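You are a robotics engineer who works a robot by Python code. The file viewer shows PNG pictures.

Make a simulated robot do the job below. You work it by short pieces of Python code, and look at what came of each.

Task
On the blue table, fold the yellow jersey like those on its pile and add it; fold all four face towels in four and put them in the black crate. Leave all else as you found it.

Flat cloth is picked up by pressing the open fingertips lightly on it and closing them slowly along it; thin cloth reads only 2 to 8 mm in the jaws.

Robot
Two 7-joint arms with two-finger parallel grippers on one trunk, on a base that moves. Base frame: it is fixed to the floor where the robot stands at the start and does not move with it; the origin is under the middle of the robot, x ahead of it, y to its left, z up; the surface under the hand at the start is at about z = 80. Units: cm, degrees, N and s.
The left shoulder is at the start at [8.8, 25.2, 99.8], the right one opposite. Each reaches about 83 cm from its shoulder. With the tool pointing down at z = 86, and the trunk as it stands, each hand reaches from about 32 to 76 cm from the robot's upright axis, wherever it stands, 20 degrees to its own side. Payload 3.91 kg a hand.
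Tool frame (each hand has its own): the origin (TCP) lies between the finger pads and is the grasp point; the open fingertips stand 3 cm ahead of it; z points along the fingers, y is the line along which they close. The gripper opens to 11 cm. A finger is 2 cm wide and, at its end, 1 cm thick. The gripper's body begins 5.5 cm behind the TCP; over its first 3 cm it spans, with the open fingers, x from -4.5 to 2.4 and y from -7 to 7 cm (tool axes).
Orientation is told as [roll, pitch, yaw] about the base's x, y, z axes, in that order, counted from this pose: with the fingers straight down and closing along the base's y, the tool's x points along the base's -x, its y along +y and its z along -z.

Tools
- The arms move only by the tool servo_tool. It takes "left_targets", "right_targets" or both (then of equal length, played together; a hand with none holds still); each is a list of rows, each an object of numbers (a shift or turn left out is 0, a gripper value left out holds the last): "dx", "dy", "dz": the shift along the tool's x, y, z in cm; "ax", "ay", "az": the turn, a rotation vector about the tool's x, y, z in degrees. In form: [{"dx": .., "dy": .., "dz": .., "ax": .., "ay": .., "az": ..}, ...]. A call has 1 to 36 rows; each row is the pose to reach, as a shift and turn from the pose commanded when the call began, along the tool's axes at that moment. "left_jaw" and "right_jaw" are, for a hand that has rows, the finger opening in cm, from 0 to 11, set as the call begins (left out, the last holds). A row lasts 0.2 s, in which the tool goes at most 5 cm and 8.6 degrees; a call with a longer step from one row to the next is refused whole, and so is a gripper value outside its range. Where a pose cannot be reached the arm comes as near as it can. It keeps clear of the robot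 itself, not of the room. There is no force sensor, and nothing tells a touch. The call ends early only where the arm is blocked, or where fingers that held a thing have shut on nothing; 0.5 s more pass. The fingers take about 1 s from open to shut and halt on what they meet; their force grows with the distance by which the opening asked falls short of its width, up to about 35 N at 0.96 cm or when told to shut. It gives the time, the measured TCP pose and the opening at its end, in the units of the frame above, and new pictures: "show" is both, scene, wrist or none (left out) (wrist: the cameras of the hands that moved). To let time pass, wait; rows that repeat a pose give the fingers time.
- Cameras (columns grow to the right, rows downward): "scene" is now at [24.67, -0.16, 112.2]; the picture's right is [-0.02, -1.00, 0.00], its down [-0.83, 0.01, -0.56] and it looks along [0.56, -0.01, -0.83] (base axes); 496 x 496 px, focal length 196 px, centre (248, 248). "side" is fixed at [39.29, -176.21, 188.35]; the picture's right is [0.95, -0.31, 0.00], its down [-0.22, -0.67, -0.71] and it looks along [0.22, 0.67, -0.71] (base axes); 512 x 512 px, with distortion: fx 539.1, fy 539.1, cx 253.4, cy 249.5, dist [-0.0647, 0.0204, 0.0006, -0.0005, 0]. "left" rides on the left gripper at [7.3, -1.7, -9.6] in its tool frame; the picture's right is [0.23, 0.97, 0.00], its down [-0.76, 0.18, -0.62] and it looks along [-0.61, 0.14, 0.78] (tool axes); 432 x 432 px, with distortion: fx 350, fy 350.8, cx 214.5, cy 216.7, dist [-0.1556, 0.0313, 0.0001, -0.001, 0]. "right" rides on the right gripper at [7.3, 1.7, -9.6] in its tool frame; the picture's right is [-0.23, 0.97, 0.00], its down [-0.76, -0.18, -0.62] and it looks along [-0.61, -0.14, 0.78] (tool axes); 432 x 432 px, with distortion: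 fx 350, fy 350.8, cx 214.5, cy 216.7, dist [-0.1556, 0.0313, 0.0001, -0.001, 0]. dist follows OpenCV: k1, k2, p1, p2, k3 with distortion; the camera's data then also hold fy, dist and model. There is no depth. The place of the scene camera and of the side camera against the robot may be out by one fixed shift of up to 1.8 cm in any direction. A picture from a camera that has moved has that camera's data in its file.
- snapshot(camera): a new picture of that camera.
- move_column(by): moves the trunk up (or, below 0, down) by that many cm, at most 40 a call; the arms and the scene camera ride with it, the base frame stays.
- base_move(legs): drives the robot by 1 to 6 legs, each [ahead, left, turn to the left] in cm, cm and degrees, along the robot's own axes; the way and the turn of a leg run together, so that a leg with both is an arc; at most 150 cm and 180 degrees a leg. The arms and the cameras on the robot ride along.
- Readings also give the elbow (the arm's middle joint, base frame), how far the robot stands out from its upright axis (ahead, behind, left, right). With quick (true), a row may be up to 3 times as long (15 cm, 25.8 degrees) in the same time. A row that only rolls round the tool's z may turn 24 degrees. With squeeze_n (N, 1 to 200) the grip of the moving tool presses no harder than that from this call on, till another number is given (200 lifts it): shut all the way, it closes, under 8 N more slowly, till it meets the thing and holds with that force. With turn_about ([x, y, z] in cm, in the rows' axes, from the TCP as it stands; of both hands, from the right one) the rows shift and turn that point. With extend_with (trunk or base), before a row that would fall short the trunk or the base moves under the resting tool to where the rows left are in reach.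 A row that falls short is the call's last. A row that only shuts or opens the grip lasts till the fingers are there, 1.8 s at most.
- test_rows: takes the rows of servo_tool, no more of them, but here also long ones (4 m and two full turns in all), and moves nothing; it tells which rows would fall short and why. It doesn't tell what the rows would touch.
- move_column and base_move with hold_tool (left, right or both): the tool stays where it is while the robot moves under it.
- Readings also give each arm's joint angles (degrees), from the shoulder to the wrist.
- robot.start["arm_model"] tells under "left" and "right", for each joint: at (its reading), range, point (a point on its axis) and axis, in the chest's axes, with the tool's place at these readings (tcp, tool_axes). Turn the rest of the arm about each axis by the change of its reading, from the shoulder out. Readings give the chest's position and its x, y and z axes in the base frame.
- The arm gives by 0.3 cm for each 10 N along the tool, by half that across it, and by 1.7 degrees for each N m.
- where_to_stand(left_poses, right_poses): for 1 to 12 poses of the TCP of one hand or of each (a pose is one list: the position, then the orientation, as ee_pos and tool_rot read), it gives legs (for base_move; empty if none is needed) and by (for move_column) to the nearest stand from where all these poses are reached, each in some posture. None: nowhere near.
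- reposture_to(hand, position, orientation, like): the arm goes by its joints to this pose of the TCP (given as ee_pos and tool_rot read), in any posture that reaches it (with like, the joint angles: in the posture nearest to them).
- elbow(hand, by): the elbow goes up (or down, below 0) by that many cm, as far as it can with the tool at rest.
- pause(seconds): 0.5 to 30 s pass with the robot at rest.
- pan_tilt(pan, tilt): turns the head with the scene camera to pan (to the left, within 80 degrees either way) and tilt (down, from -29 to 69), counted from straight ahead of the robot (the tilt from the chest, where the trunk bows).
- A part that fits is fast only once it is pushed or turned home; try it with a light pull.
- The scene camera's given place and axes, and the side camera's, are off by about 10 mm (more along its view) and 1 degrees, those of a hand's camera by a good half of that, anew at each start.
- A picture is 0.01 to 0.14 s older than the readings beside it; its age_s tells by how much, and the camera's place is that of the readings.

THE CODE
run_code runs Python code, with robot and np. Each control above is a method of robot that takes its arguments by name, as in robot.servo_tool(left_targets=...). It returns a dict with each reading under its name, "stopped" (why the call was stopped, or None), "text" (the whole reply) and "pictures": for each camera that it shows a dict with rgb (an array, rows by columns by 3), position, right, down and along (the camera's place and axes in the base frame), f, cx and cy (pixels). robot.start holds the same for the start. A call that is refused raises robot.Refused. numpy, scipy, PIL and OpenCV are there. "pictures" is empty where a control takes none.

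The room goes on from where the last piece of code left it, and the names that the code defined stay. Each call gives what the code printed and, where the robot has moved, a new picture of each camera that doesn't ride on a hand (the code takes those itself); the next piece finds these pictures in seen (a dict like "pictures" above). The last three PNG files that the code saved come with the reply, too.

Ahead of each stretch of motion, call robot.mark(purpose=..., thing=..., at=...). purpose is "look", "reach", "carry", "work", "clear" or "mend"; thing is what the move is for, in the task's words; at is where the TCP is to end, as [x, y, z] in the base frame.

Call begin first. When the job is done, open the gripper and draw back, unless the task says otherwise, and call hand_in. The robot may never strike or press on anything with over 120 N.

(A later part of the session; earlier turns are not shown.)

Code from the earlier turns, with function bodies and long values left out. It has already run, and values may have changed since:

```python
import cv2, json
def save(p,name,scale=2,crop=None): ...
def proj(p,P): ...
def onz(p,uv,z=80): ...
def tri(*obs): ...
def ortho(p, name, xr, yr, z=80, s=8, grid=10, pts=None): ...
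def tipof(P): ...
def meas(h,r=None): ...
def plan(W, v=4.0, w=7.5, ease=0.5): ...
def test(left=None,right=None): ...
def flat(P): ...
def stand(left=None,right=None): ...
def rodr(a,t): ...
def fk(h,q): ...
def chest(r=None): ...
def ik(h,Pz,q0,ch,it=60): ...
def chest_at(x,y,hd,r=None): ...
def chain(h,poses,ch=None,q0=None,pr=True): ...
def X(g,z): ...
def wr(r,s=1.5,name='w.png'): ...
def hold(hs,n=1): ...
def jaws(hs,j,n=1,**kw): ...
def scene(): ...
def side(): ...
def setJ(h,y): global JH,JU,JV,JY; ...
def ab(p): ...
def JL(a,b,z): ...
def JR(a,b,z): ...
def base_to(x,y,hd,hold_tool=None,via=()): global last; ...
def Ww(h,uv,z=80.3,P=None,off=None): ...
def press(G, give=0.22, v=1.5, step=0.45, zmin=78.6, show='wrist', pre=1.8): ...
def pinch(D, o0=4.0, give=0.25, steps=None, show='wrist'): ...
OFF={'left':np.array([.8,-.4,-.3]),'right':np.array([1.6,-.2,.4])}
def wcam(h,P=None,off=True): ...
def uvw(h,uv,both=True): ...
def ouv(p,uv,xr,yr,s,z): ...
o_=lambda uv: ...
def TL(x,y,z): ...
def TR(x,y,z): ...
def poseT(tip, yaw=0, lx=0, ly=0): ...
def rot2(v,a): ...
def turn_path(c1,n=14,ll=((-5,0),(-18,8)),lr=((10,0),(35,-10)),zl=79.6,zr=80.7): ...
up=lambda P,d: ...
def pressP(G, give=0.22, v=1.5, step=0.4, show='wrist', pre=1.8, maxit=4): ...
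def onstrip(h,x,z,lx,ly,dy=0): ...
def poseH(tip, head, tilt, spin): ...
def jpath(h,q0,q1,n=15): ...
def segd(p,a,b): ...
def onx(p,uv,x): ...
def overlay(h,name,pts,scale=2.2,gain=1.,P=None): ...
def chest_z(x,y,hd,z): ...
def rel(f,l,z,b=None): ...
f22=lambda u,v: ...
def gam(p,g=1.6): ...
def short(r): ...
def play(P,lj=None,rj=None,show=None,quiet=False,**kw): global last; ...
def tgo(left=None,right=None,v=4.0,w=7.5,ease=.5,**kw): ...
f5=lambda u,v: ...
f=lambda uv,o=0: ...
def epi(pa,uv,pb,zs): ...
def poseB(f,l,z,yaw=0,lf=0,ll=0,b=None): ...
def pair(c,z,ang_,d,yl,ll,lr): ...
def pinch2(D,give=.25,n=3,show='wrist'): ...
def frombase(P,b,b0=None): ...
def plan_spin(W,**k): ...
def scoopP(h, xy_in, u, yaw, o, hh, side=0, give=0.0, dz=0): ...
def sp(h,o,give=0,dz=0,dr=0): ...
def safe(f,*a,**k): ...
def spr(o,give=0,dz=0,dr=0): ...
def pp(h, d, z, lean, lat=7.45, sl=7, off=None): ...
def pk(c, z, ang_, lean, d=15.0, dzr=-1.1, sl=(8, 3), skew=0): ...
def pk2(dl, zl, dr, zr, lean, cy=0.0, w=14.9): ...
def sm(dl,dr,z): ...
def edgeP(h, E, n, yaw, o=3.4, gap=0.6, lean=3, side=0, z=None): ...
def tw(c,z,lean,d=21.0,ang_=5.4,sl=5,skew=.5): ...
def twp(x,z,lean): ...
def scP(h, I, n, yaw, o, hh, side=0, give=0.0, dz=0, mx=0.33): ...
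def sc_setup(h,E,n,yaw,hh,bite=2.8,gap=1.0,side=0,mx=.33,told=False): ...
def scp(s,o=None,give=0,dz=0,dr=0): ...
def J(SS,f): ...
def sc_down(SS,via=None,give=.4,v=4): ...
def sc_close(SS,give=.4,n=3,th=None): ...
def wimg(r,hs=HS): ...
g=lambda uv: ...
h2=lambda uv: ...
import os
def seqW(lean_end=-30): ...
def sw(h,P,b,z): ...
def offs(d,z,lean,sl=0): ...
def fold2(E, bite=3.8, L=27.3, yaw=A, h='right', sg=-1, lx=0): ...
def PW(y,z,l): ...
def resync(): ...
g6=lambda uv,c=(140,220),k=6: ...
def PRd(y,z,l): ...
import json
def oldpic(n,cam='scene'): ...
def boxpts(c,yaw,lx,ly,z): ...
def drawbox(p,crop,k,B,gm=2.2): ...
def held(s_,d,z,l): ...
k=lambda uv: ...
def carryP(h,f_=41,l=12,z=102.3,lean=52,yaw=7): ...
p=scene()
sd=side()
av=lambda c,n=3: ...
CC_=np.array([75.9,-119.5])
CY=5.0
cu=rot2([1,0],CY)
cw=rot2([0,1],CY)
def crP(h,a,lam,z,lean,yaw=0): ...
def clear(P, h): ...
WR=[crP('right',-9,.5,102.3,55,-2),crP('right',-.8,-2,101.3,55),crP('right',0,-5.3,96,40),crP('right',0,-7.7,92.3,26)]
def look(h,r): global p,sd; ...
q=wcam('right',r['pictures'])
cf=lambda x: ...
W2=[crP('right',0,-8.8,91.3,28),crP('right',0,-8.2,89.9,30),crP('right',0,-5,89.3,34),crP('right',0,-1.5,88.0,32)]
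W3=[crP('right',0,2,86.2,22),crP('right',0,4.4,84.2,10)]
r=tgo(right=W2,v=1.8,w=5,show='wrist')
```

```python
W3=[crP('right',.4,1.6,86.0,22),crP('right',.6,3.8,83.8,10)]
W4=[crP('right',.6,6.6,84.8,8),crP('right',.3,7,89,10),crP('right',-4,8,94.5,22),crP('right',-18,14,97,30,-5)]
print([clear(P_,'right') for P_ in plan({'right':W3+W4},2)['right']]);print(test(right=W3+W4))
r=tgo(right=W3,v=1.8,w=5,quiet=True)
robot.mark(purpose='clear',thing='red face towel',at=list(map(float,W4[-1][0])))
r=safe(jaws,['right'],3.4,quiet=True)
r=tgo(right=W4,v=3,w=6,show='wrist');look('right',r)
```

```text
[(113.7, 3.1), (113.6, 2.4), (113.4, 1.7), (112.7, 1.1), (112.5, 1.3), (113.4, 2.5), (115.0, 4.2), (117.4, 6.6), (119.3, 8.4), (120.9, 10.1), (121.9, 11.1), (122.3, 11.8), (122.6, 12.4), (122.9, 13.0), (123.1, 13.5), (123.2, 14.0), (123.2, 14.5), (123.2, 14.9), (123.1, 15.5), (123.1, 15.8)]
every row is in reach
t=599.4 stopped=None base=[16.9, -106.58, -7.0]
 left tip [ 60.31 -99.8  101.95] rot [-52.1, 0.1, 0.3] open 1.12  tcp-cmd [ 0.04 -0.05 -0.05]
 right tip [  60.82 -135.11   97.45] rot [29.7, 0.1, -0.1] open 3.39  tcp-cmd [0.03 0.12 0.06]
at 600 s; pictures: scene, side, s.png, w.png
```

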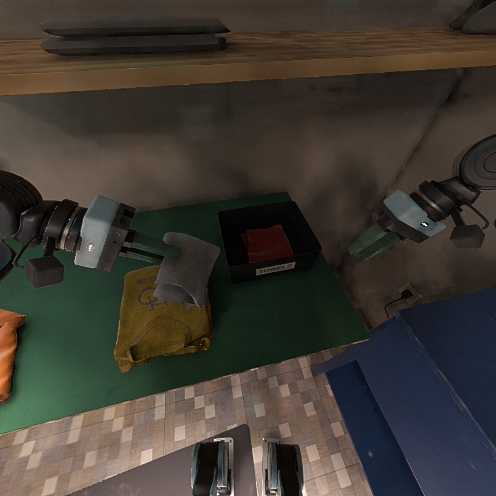

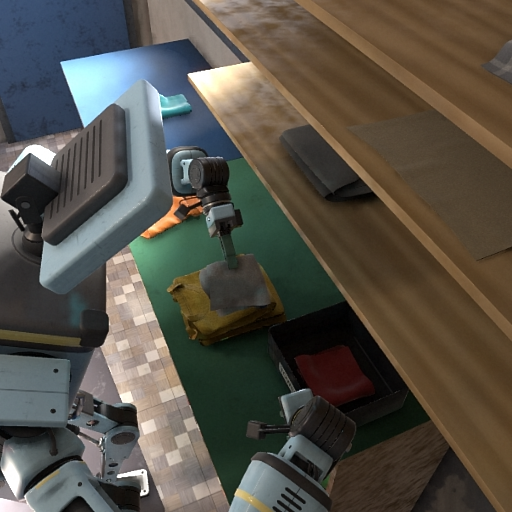

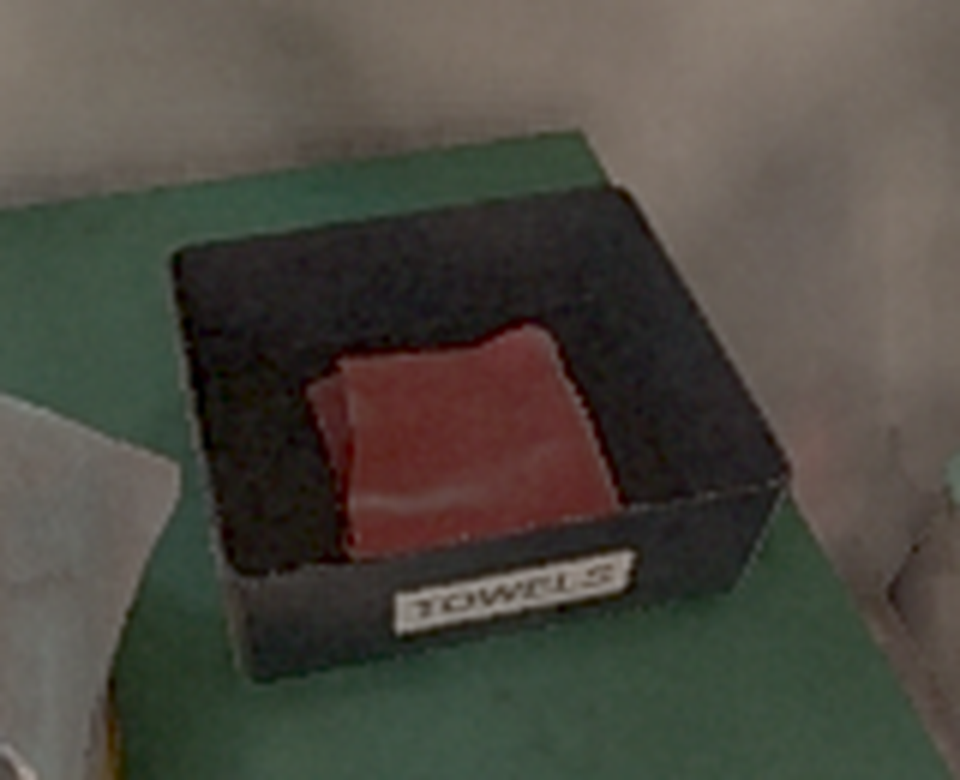

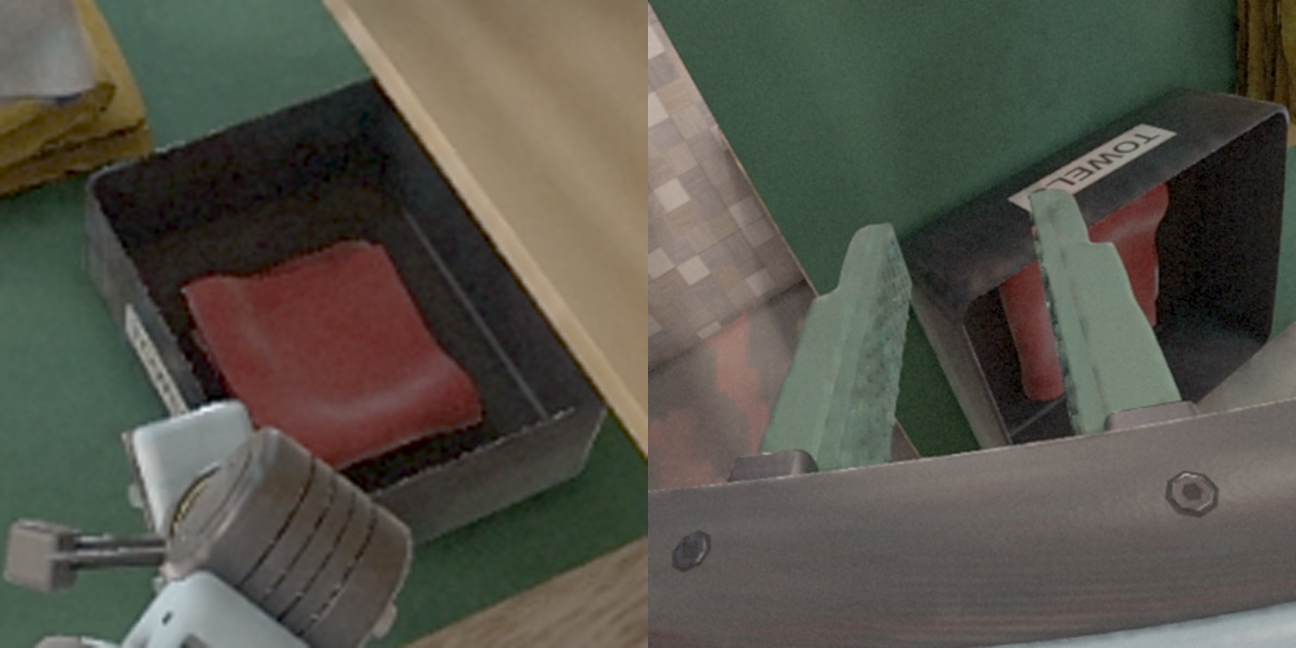

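```python
WL=[crP('left',-3,9,102.3,57,-2),crP('left',.8,-1.5,101.5,55),crP('left',.8,-4.4,96.6,41),crP('left',.8,-8.3,93.6,30)]
W2=[crP('left',.8,-8,91.8,31),crP('left',.8,-5,91,34),crP('left',.8,-1.5,89.6,32)]
print([clear(P_,'left') for P_ in plan({'left':WL+W2},3)['left']]);print(test(left=WL+W2))
robot.mark(purpose='carry',thing='white face towel',at=list(map(float,crP('left',.8,3.8,85.2,15)[0])))
r=tgo(left=WL,v=3,w=6,show='wrist');look('left',r);print(r['left_elbow'])
```

```text
[(122.7, 22.3), (122.5, 21.2), (122.3, 19.7), (122.0, 18.1), (121.7, 16.3), (121.4, 14.4), (121.4, 12.8), (121.4, 11.5), (121.3, 11.1), (121.5, 11.4), (120.5, 10.4), (120.1, 9.7), (119.7, 9.2), (117.2, 7.3), (116.2, 6.6), (115.8, 6.2), (115.3, 4.7)]
every row is in reach
t=603.7 stopped=None base=[16.9, -106.57, -7.0]
 left tip [  78.28 -128.1    93.3 ] rot [-30.2, 0.1, 5.0] open 1.12  tcp-cmd [ 0.06  0.   -0.01]
 right tip [  60.83 -135.11   97.44] rot [30.1, 0.0, -0.1] open 3.39  tcp-cmd [0.04 0.11 0.04]
[56.21, -94.69, 109.6]
at 604 s; pictures: scene, side, s.png, w.png
```

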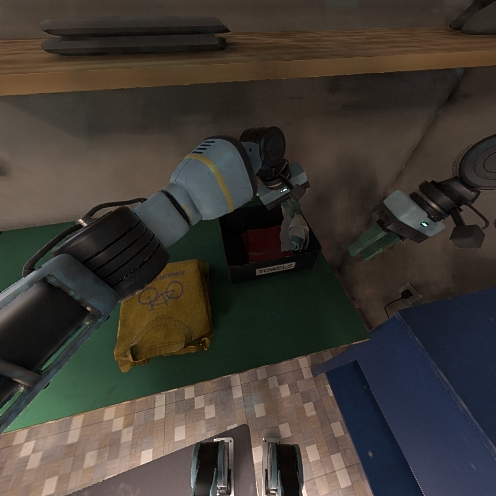

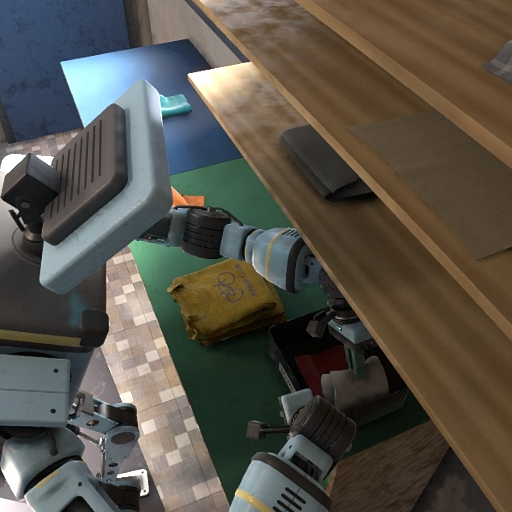

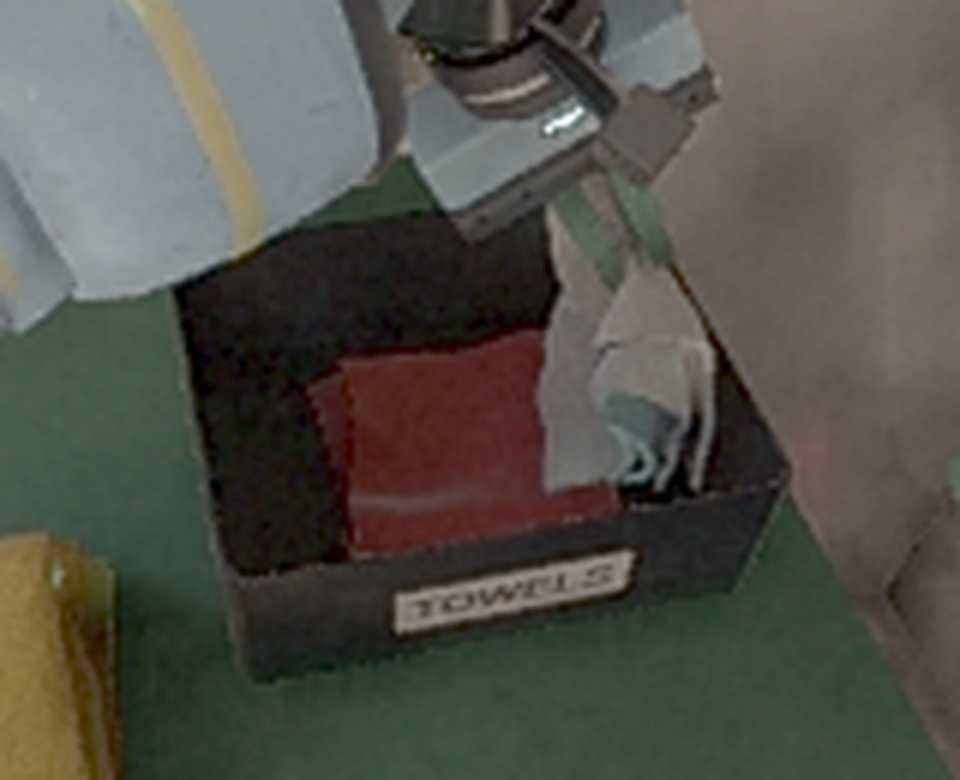

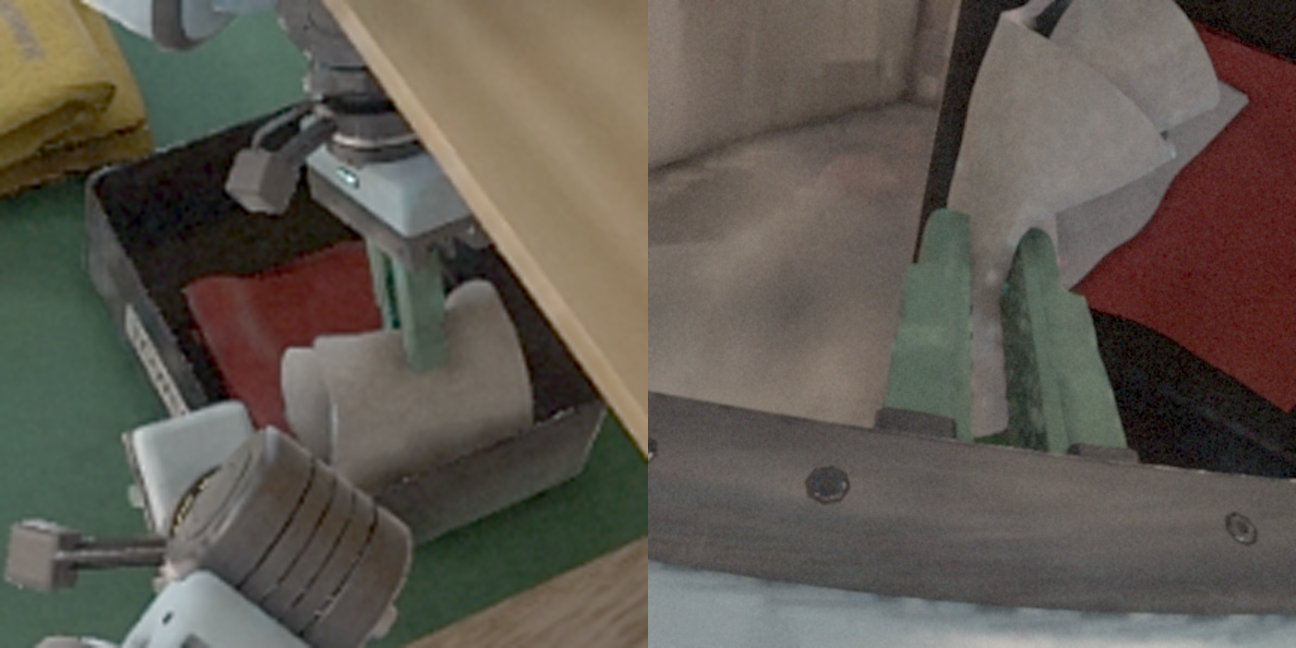

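```python
q=wcam('left',r['pictures'])
print('tips',cf(tipof(meas('left'))-OFF['left']))
x,e=tri((q,f((1247,100),648)),(p,g6((548,492),(190,170))));print(cf(x),e)
for z in (82.5,84,86): print(z,cf(onz(q,f((1247,100),648),z)),cf(onz(p,g6((548,492),(190,170)),z)))
qr=robot.snapshot(camera='right')['pictures'];save(gam(qr['right'],1.9),'a.png',2)
im=av('left',4);save(gam(im,1.8),'b.png',3,crop=(150,0,432,260))
```

```text
tips [ 0.9 -8.3 93.6]
[-3.8 -4.  82.5] [0.04321123374089087, 0.043211233740918766]
82.5 [-3.8 -4.  82.5] [-3.9 -4.  82.5]
84 [-4. -4. 84.] [-4.9 -3.5 84. ]
86 [-4.2 -3.9 86. ] [-6.3 -2.7 86. ]
at 604 s; pictures: a.png, b.png
```

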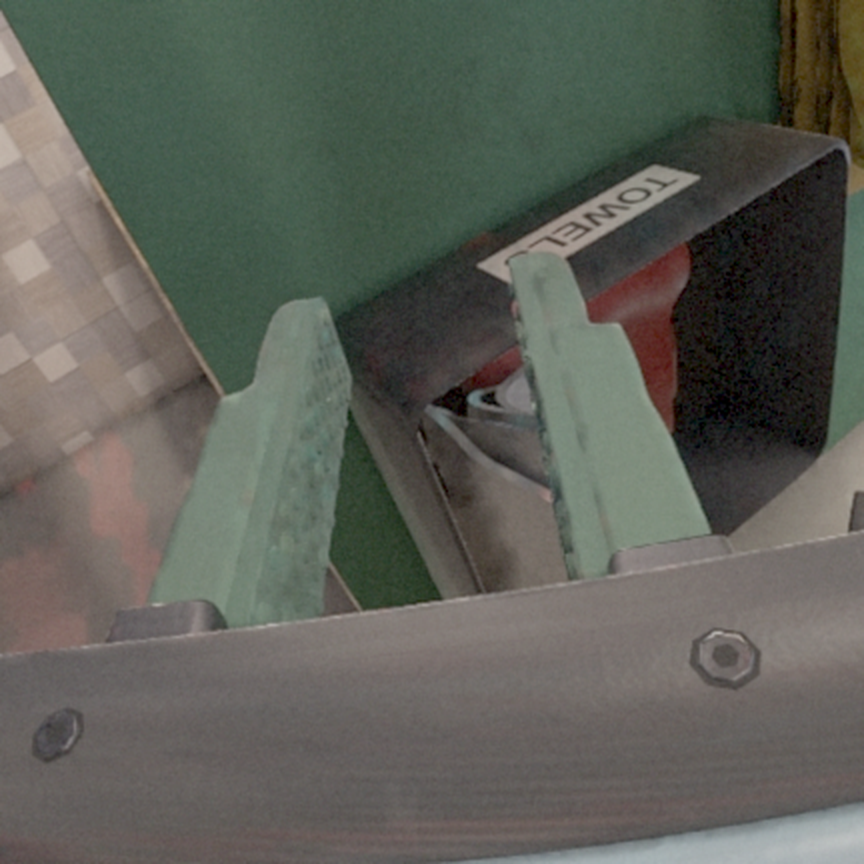

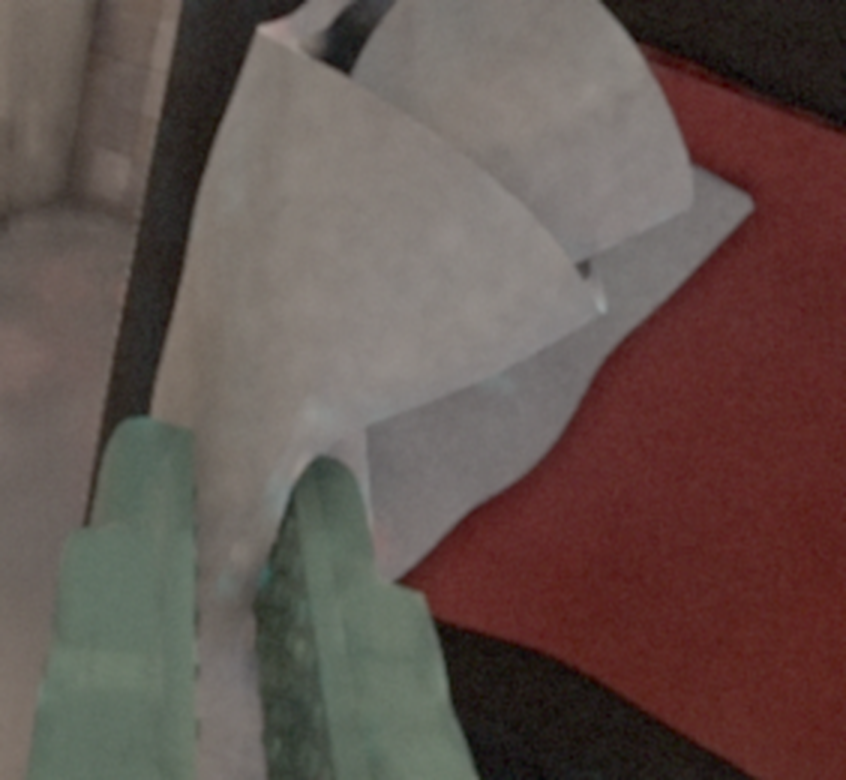

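```python
W2=[crP('left',.8,-5.5,92.9,38),crP('left',.8,-1.5,91.8,43)]
print([clear(P_,'left') for P_ in W2])
r=tgo(left=W2,v=1.8,w=5,show='wrist');look('left',r)
```

```text
[(117.2, 7.4), (114.9, 4.5)]
t=606.0 stopped=None base=[16.9, -106.58, -7.0]
 left tip [  77.59 -121.36   91.46] rot [-42.8, -0.1, 5.1] open 1.11  tcp-cmd [-0.05 -0.04 -0.03]
 right tip [  60.83 -135.19   97.43] rot [30.2, 0.0, -0.1] open 3.39  tcp-cmd [0.04 0.02 0.02]
at 606 s; pictures: scene, side, s.png, w.png
```

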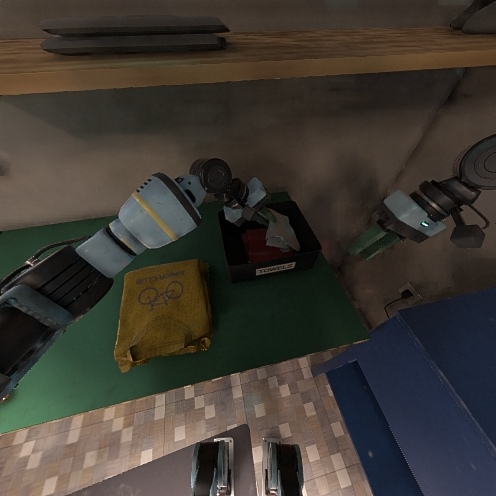

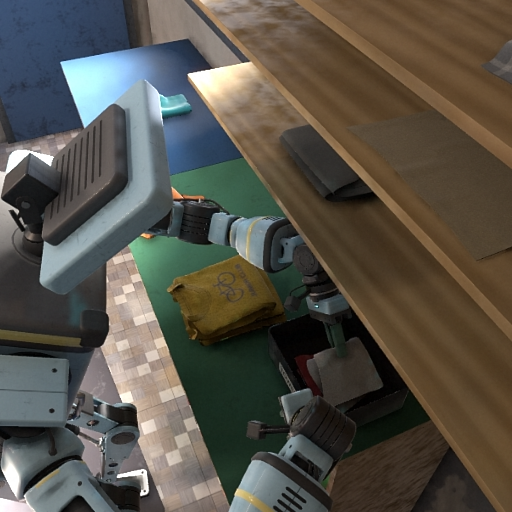

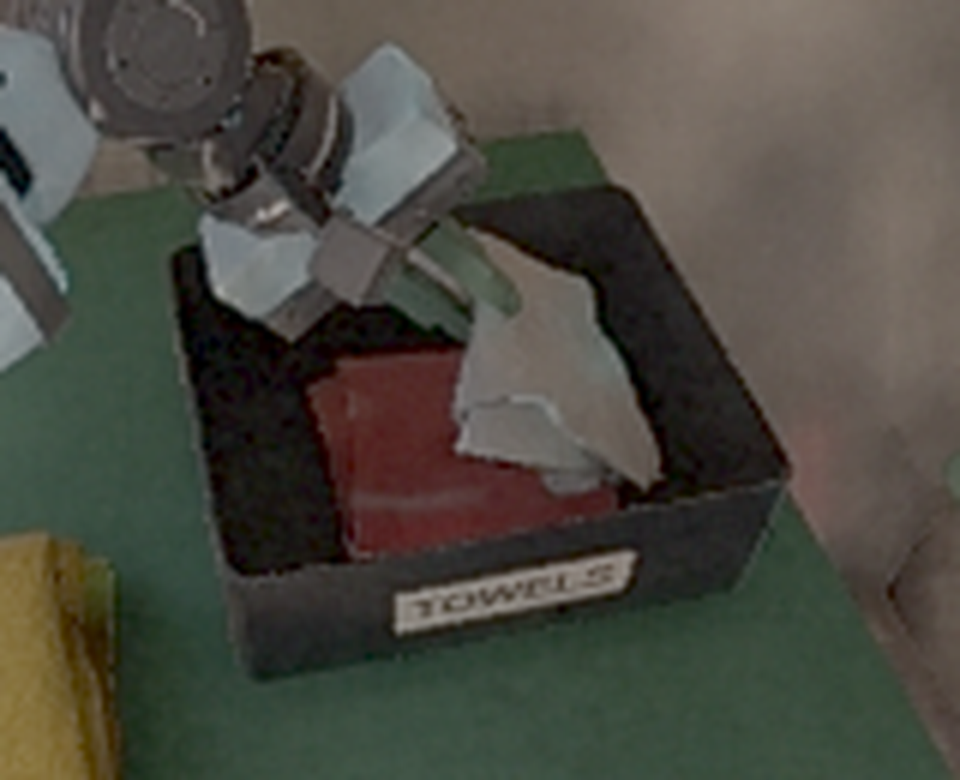

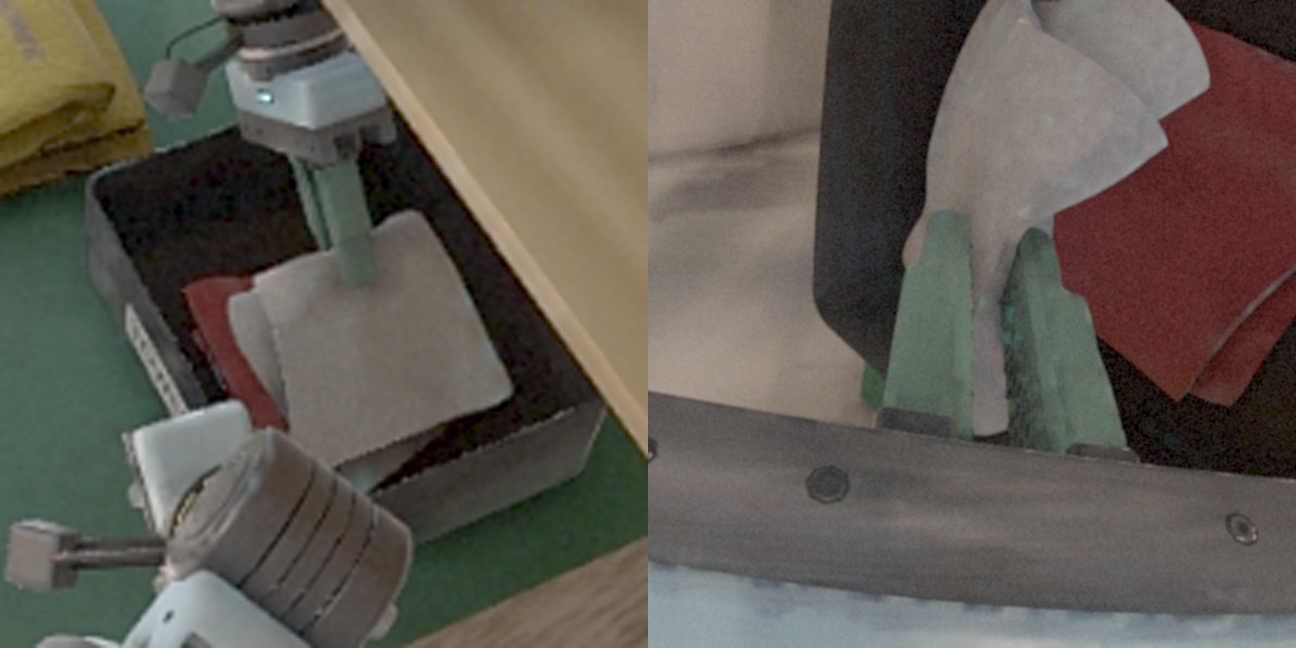

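```python
W2=[crP('left',.8,2,91.4,41),crP('left',.8,4.6,90.6,37)]
print([clear(P_,'left') for P_ in W2])
r=tgo(left=W2,v=1.8,w=5,show='wrist');look('left',r)
```

```text
[(115.0, 3.5), (115.2, 4.5)]
t=607.5 stopped=None base=[16.9, -106.58, -7.0]
 left tip [  77.17 -115.3    90.29] rot [-37.2, 0.0, 5.1] open 1.11  tcp-cmd [ 0.07 -0.04 -0.02]
 right tip [  60.83 -135.18   97.43] rot [30.2, 0.0, -0.1] open 3.39  tcp-cmd [0.04 0.03 0.02]
at 608 s; pictures: scene, side, s.png, w.png
```

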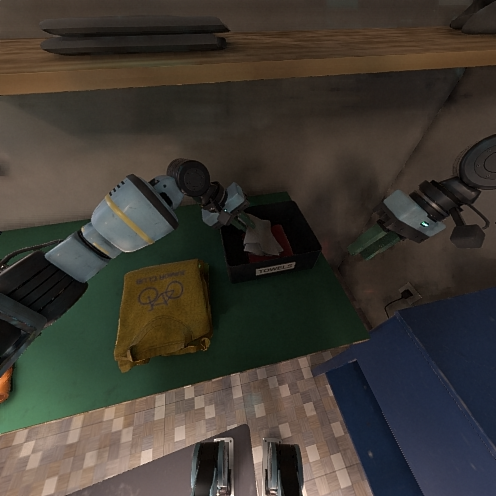

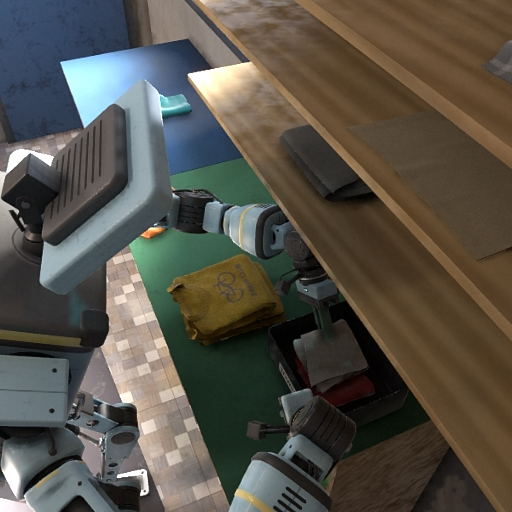

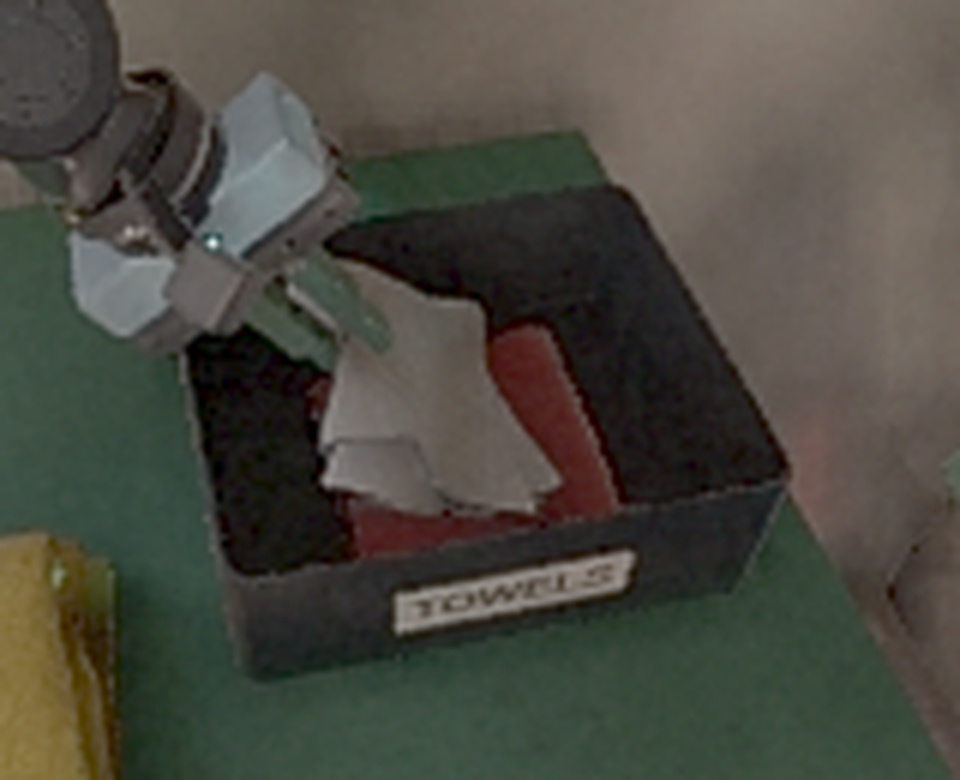

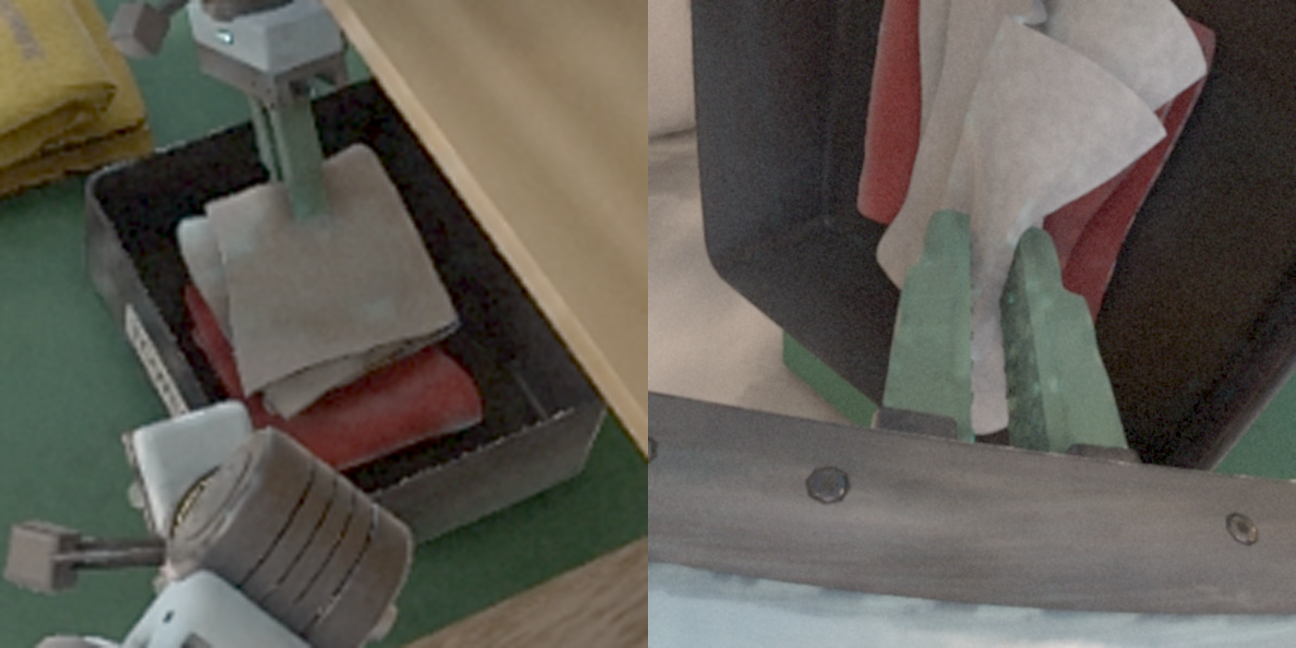

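```python
W3=[crP('left',.6,5.6,87.8,27),crP('left',.5,5.8,85.2,14)]
W4=[crP('left',.5,7.7,86.3,5),crP('left',.3,8,90,10),crP('left',-3,9,94,25),crP('left',-17,14,97,30,-8)]
print([clear(P_,'left') for P_ in plan({'left':W3+W4},2)['left']]);print(test(left=W3+W4))
r=tgo(left=W3,v=1.8,w=5,quiet=True)
robot.mark(purpose='clear',thing='white face towel',at=list(map(float,W4[-1][0])))
r=safe(jaws,['left'],3.4,quiet=True)
r=tgo(left=W4,v=3,w=6,show='wrist');look('left',r)
```

```text
[(114.9, 4.3), (114.5, 3.8), (113.9, 3.0), (113.5, 2.4), (114.8, 4.1), (116.7, 6.0), (118.9, 8.2), (120.4, 9.8), (121.0, 10.9), (121.6, 11.7), (122.1, 12.5), (122.6, 13.2), (122.9, 13.8), (123.0, 14.3), (123.1, 14.7), (123.1, 15.0), (123.1, 15.2)]
every row is in reach
t=612.5 stopped=None base=[16.89, -106.58, -7.0]
 left tip [  58.56 -107.5    96.69] rot [-29.8, -0.2, -3.1] open 3.40  tcp-cmd [ 0.01 -0.07 -0.01]
 right tip [  60.82 -135.18   97.44] rot [30.2, 0.0, -0.1] open 3.39  tcp-cmd [0.03 0.03 0.03]
at 612 s; pictures: scene, side, s.png, w.png
```

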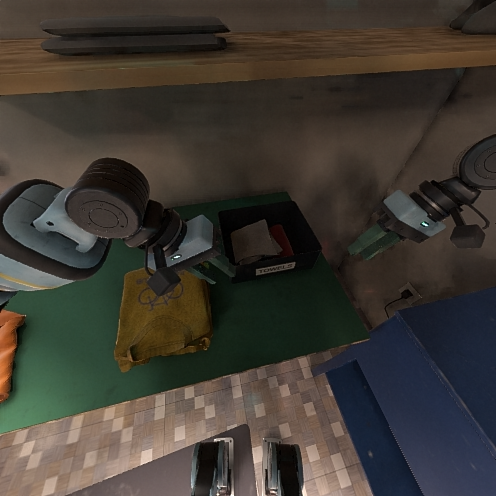

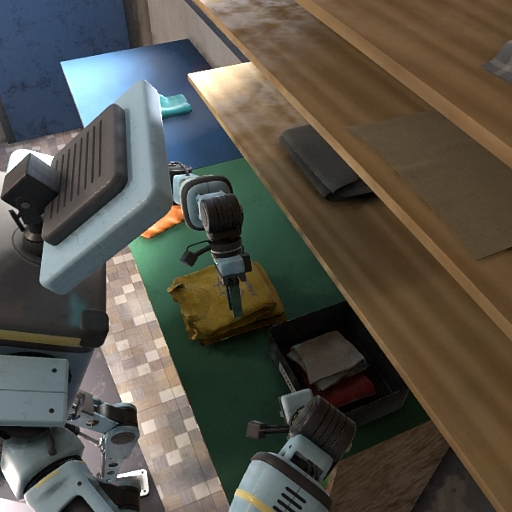

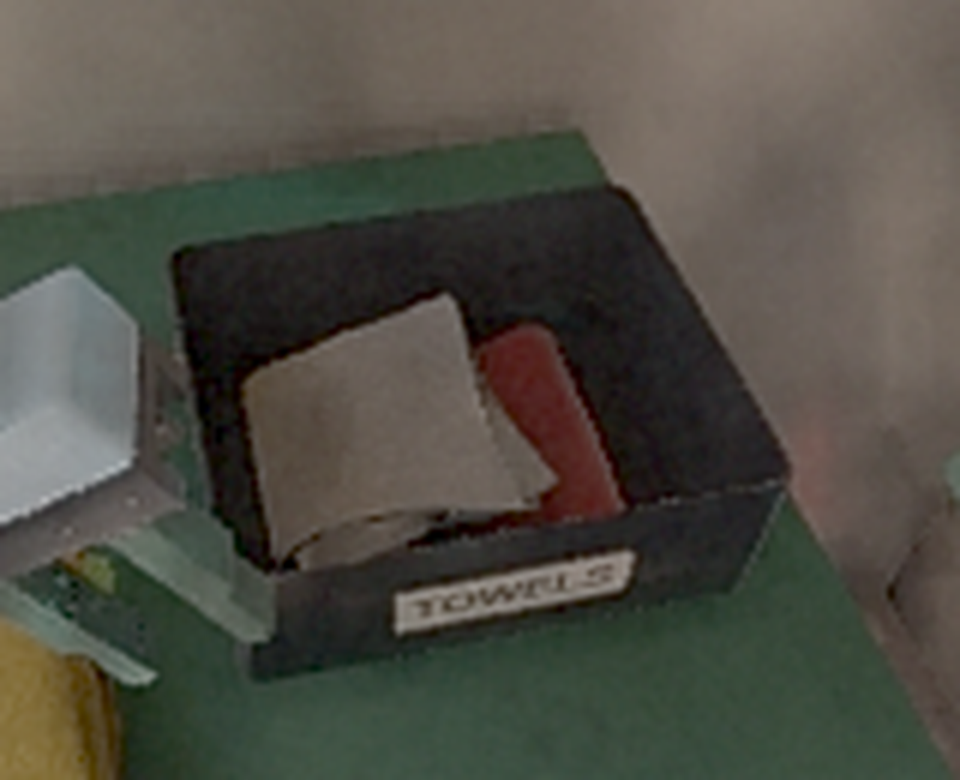

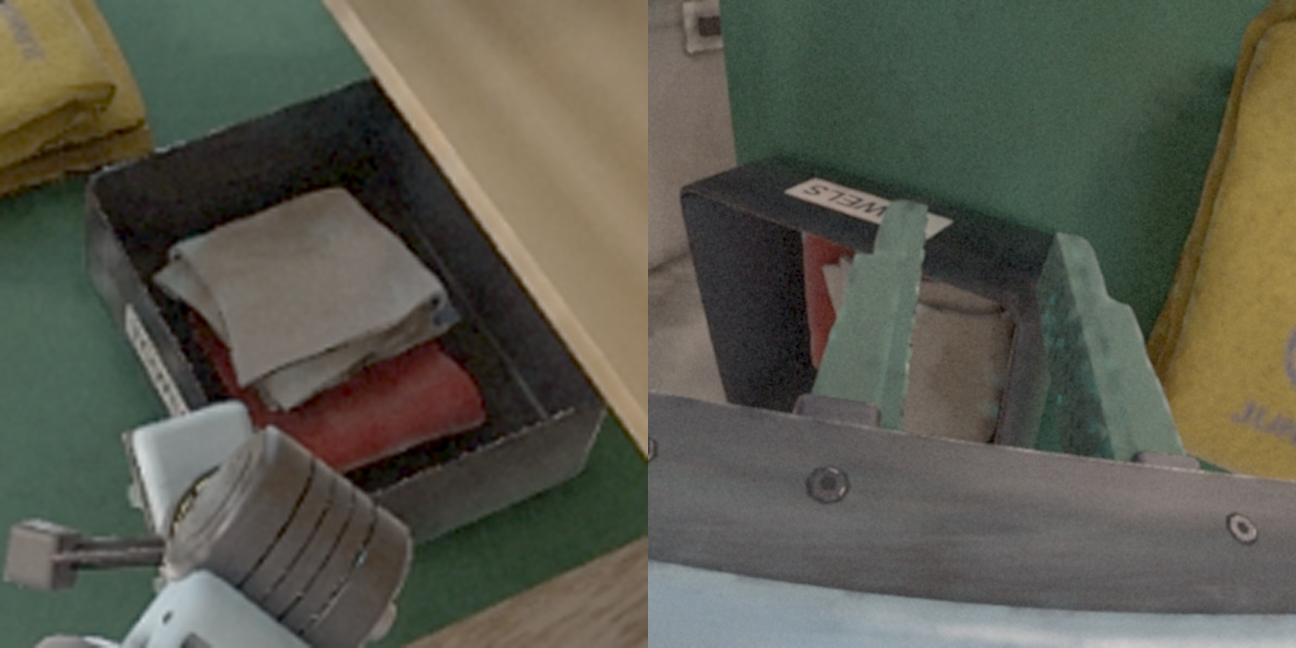

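```python
c=[]
for fn in sorted(os.listdir('pics')):
    if fn.endswith('.json') and int(fn[:3])>=500 and not 'side' in fn:
        j=json.load(open('pics/'+fn))
        if 'position' in j:
            j['rgb']=None;T=np.array([52,-48,81.]);uv=proj(j,T);n_=496 if 'scene' in fn else 432
            if 30<uv[0]<n_-30 and 30<uv[1]<(n_-30 if 'scene' in fn else 280): c.append((fn,np.round(j['position'],0).tolist(),uv.round().tolist(),round(float(np.linalg.norm(T-j['position'])/j['f']),3)))
for x in sorted(c,key=lambda x:x[3])[:14]: print(x)
sds=[fn[:3] for fn in sorted(os.listdir('pics')) if fn.endswith('side.png') and 745<=int(fn[:3])<=801]
imS=np.mean([oldpic(n,'side')['rgb'] for n in sds],0);print(len(sds))
SDo=dict(sd,rgb=imS)
ortho(SDo,'o0.png',(36,70),(-68,-24),80.8,20,5);ortho(dict(oldpic('587'),rgb=gam(oldpic('587'),1.4)),'o2.png',(36,70),(-68,-24),80.8,20,5)
```

```text
('591_scene.json', [41.0, -80.0, 117.0], [93.0, 307.0], 0.252)
('594_scene.json', [41.0, -80.0, 117.0], [93.0, 307.0], 0.252)
('601_scene.json', [40.0, -80.0, 117.0], [94.0, 307.0], 0.252)
('604_scene.json', [41.0, -80.0, 117.0], [93.0, 307.0], 0.252)
('532_scene.json', [28.0, -94.0, 134.0], [118.0, 286.0], 0.377)
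('533_scene.json', [28.0, -94.0, 134.0], [117.0, 286.0], 0.377)
('537_scene.json', [28.0, -94.0, 134.0], [117.0, 286.0], 0.377)
('540_scene.json', [28.0, -94.0, 134.0], [117.0, 286.0], 0.377)
('542_scene.json', [28.0, -94.0, 134.0], [117.0, 286.0], 0.377)
('545_scene.json', [28.0, -94.0, 134.0], [117.0, 286.0], 0.377)
('547_scene.json', [28.0, -94.0, 134.0], [117.0, 286.0], 0.377)
('550_scene.json', [28.0, -94.0, 134.0], [117.0, 286.0], 0.377)
('552_scene.json', [28.0, -94.0, 134.0], [117.0, 286.0], 0.377)
('555_scene.json', [28.0, -94.0, 134.0], [118.0, 286.0], 0.378)
15
at 612 s; pictures: o0.png, o2.png
```

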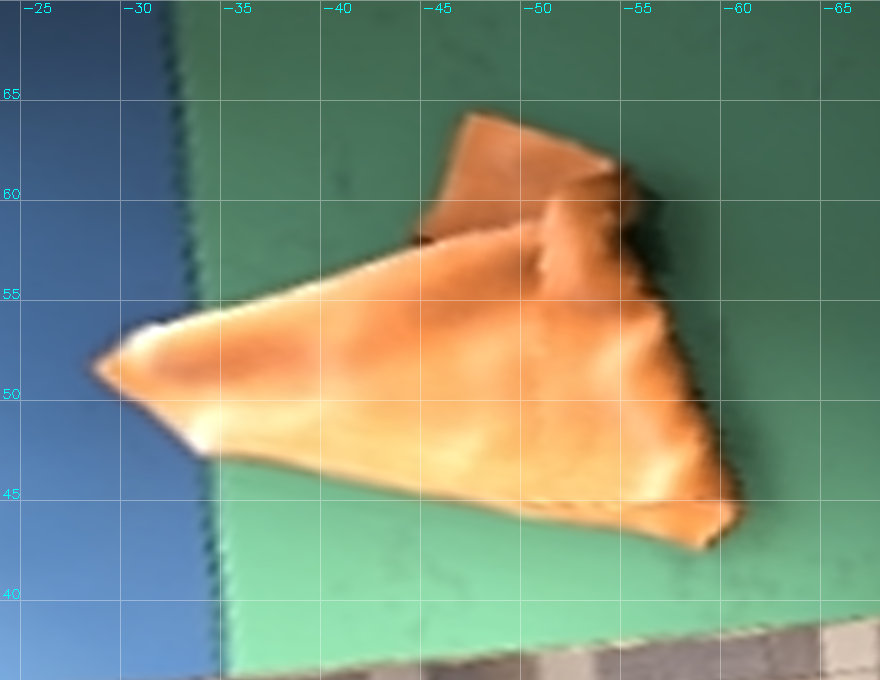

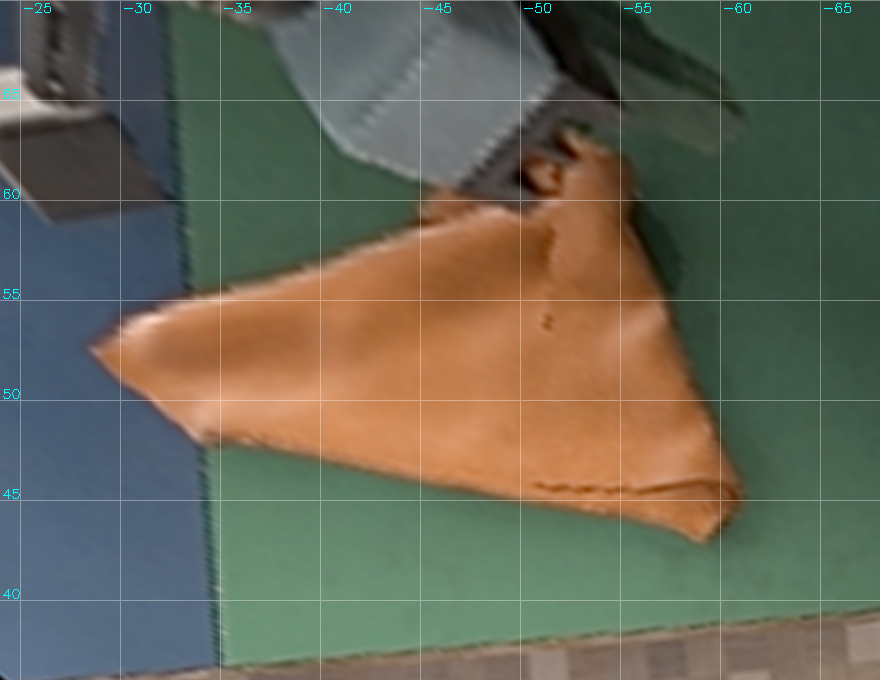

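```python
nA=np.array([-.07,-1.]);nA/=np.linalg.norm(nA);nB=np.array([-.92,-.40]);nB/=np.linalg.norm(nB)
GA=edgeP('left',np.array([51.9,-29.3])+OFF['left'][:2],nA,-4,o=4.0,gap=1.0)[0]
GB=edgeP('right',np.array([63.6,-47.8])+OFF['right'][:2],nB,113.5,o=4.0,gap=1.0)[0]
AO=5.4
def oc(x): return (x,-17.3+(x-60)*np.tan(np.radians(AO)))
D=[tw(oc(66),108,-22),tw(oc(66),105.5,-20),tw(oc(46),88,-6),tw(oc(57),89,12),tw(oc(65.5),82.2,28,sl=0),tw(oc(69),82.2,20,sl=0)]
sO=sc_setup('right',(60,-3.5),-cw,AO,.62,bite=3.4);sO2=sc_setup('left',(61,-17.5),-cw,AO,1.15,bite=3.8,gap=1.2);sT=sc_setup('right',(66,1.5),cw,AO,1.15,bite=3.8,gap=1.2)
for b in [(14,-21,5),(13,-23,6),(14,-19,5),(14,-24,9)]:
    L=[up(GA,8),GA,poseT((55,-22,95),-50,-10,0)]+[d[0] for d in D];Rr_=[up(GB,8),GB,poseT((60,-42,95),105,-10,0)]+[d[1] for d in D]
    print(b,test(left=[frombase(x,b) for x in L],right=[frombase(x,b) for x in Rr_]))
    PKL=poseT((55,22,100),AO,0,20);PKR=poseT((50,-45,95),AO,0,-10)
    L=[PKL,PKL,scp(sO2),scp(sO2,o=1.2),PKL,PKL,PKL];Rr_=[scp(sO),scp(sO,o=.62),PKR,PKR,PKR,scp(sT),scp(sT,o=1.2)]
    print('   ',test(left=[frombase(x,b) for x in L],right=[frombase(x,b) for x in Rr_]))
```

```text
(14, -21, 5) every row is in reach
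    right hand would fall short: row 2, 6, 7 (row 2: the arm would meet the robot's body; short by 0.8 cm and 8.0 degrees; no clear posture reaches the last pose from here; it does with the base 7.1 cm ahead and 7.1 to the left; with extend_with the robot looks for a place from which the rows are in reach)
(13, -23, 6) every row is in reach
    right hand would fall short: row 1, 2, 6, 7 (row 1: the arm would meet the robot's body; short by 0.6 cm and 1.0 degrees; no clear posture reaches the last pose from here; it does with the base 7.1 cm ahead and 7.1 to the left; with extend_with the robot looks for a place from which the rows are in reach)
(14, -19, 5) every row is in reach
    right hand would fall short: row 6, 7 (row 6: the arm would meet the robot's body; short by 1.0 cm and 0.0 degrees; the last pose is in reach with the trunk moved by -5.0 cm; with extend_with the robot looks for a place from which the rows are in reach)
(14, -24, 9) every row is in reach
    right hand would fall short: row 2, 6, 7 (row 2: the arm would meet the robot's body; short by 0.9 cm and 9.0 degrees; no clear posture reaches the last pose from here; it does with the base 7.1 cm ahead and 7.1 to the left; with extend_with the robot looks for a place from which the rows are in reach)
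at 612 s; pictures: scene, side
```

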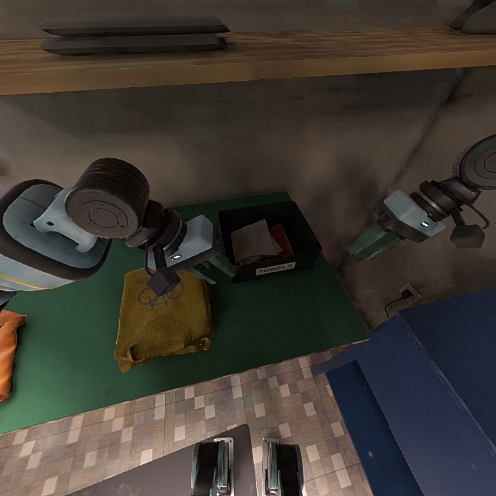

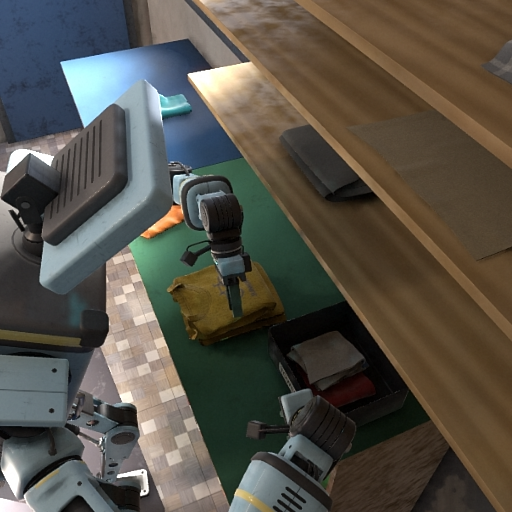

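```python
for b in [(15,-17,6),(15,-18,8),(15.5,-16,5)]:
    L=[up(GA,8),GA,poseT((55,-22,95),-50,-10,0)]+[d[0] for d in D];Rr_=[up(GB,8),GB,poseT((60,-42,95),105,-10,0)]+[d[1] for d in D]
    print(b,test(left=[frombase(x,b) for x in L],right=[frombase(x,b) for x in Rr_]))
    L=[PKL,PKL,scp(sO2),scp(sO2,o=1.2),PKL,PKL,PKL];Rr_=[scp(sO),scp(sO,o=.62),PKR,PKR,PKR,scp(sT),scp(sT,o=1.2)]
    print('   ',test(left=[frombase(x,b) for x in L],right=[frombase(x,b) for x in Rr_]))
```

```text
(15, -17, 6) every row is in reach
    every row is in reach
(15, -18, 8) right hand would fall short: row 6 (row 6: joint 4 at its end (1 is at the shoulder); short by 1.0 cm and 0.0 degrees; another posture of the arm reaches the last pose; with extend_with the robot looks for a place from which the rows are in reach)
    every row is in reach
(15.5, -16, 5) right hand would fall short: row 6 (row 6: joint 4 at its end (1 is at the shoulder); short by 0.9 cm and 0.0 degrees; another posture of the arm reaches the last pose; with extend_with the robot looks for a place from which the rows are in reach)
    every row is in reach
at 612 s; pictures: scene, side
```

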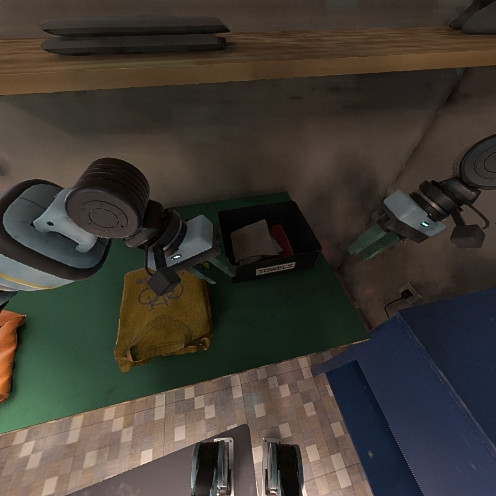

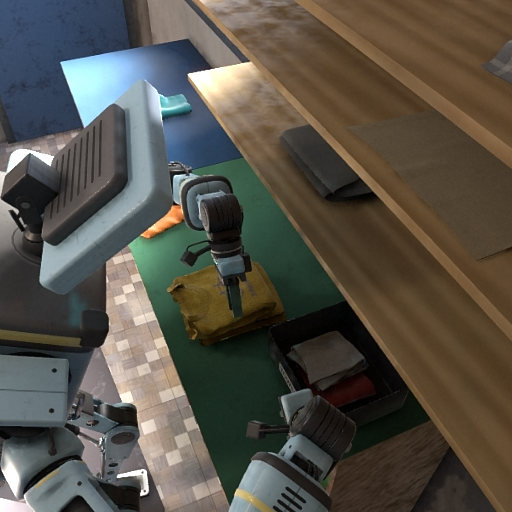

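```python
robot.mark(purpose='reach',thing='orange face towel',at=list(map(float,GA[0])))
r=tgo(left=poseB(40,0,93.3,-10,0,6),right=poseB(42,-27,94,100,-3,-4),v=4,w=8,lj=4,rj=4)
r=base_to(15,-17,6,via=[(8,-75,2),(10,-35,5)])
p=scene();save(gam(p,1.3),'s.png',2)
ortho(p,'o.png',(36,70),(-68,-24),80.8,20,5)
```

```text
t=615.9 stopped=None base=[16.9, -106.58, -7.0]
 left tip [  56.55 -111.54   93.3 ] rot [-6.1, -0.9, -17.0] open 4.00  tcp-cmd [-0.03 -0.08 -0.  ]
 right tip [  55.32 -138.53   94.06] rot [-3.8, -3.2, 93.4] open 3.99  tcp-cmd [ 0.02 -0.02  0.06]
[[-10.279594450470555, 31.193790230454496, 9.0], [4.4387182024445275, 39.807842012769065, 3.0], [6.702289604966237, 17.43812413868122, 1.0]]
t=624.9 stopped=None base=[14.82, -17.7, 5.9]
 left tip [ 54.88 -13.34  93.27] rot [-6.1, -0.9, -4.2] open 4.00  tcp-cmd [0. 0. 0.]
 right tip [ 59.6  -39.92  94.03] rot [-3.8, -3.3, 106.1] open 3.99  tcp-cmd [0. 0. 0.]
at 625 s; pictures: scene, side, s.png, o.png
```

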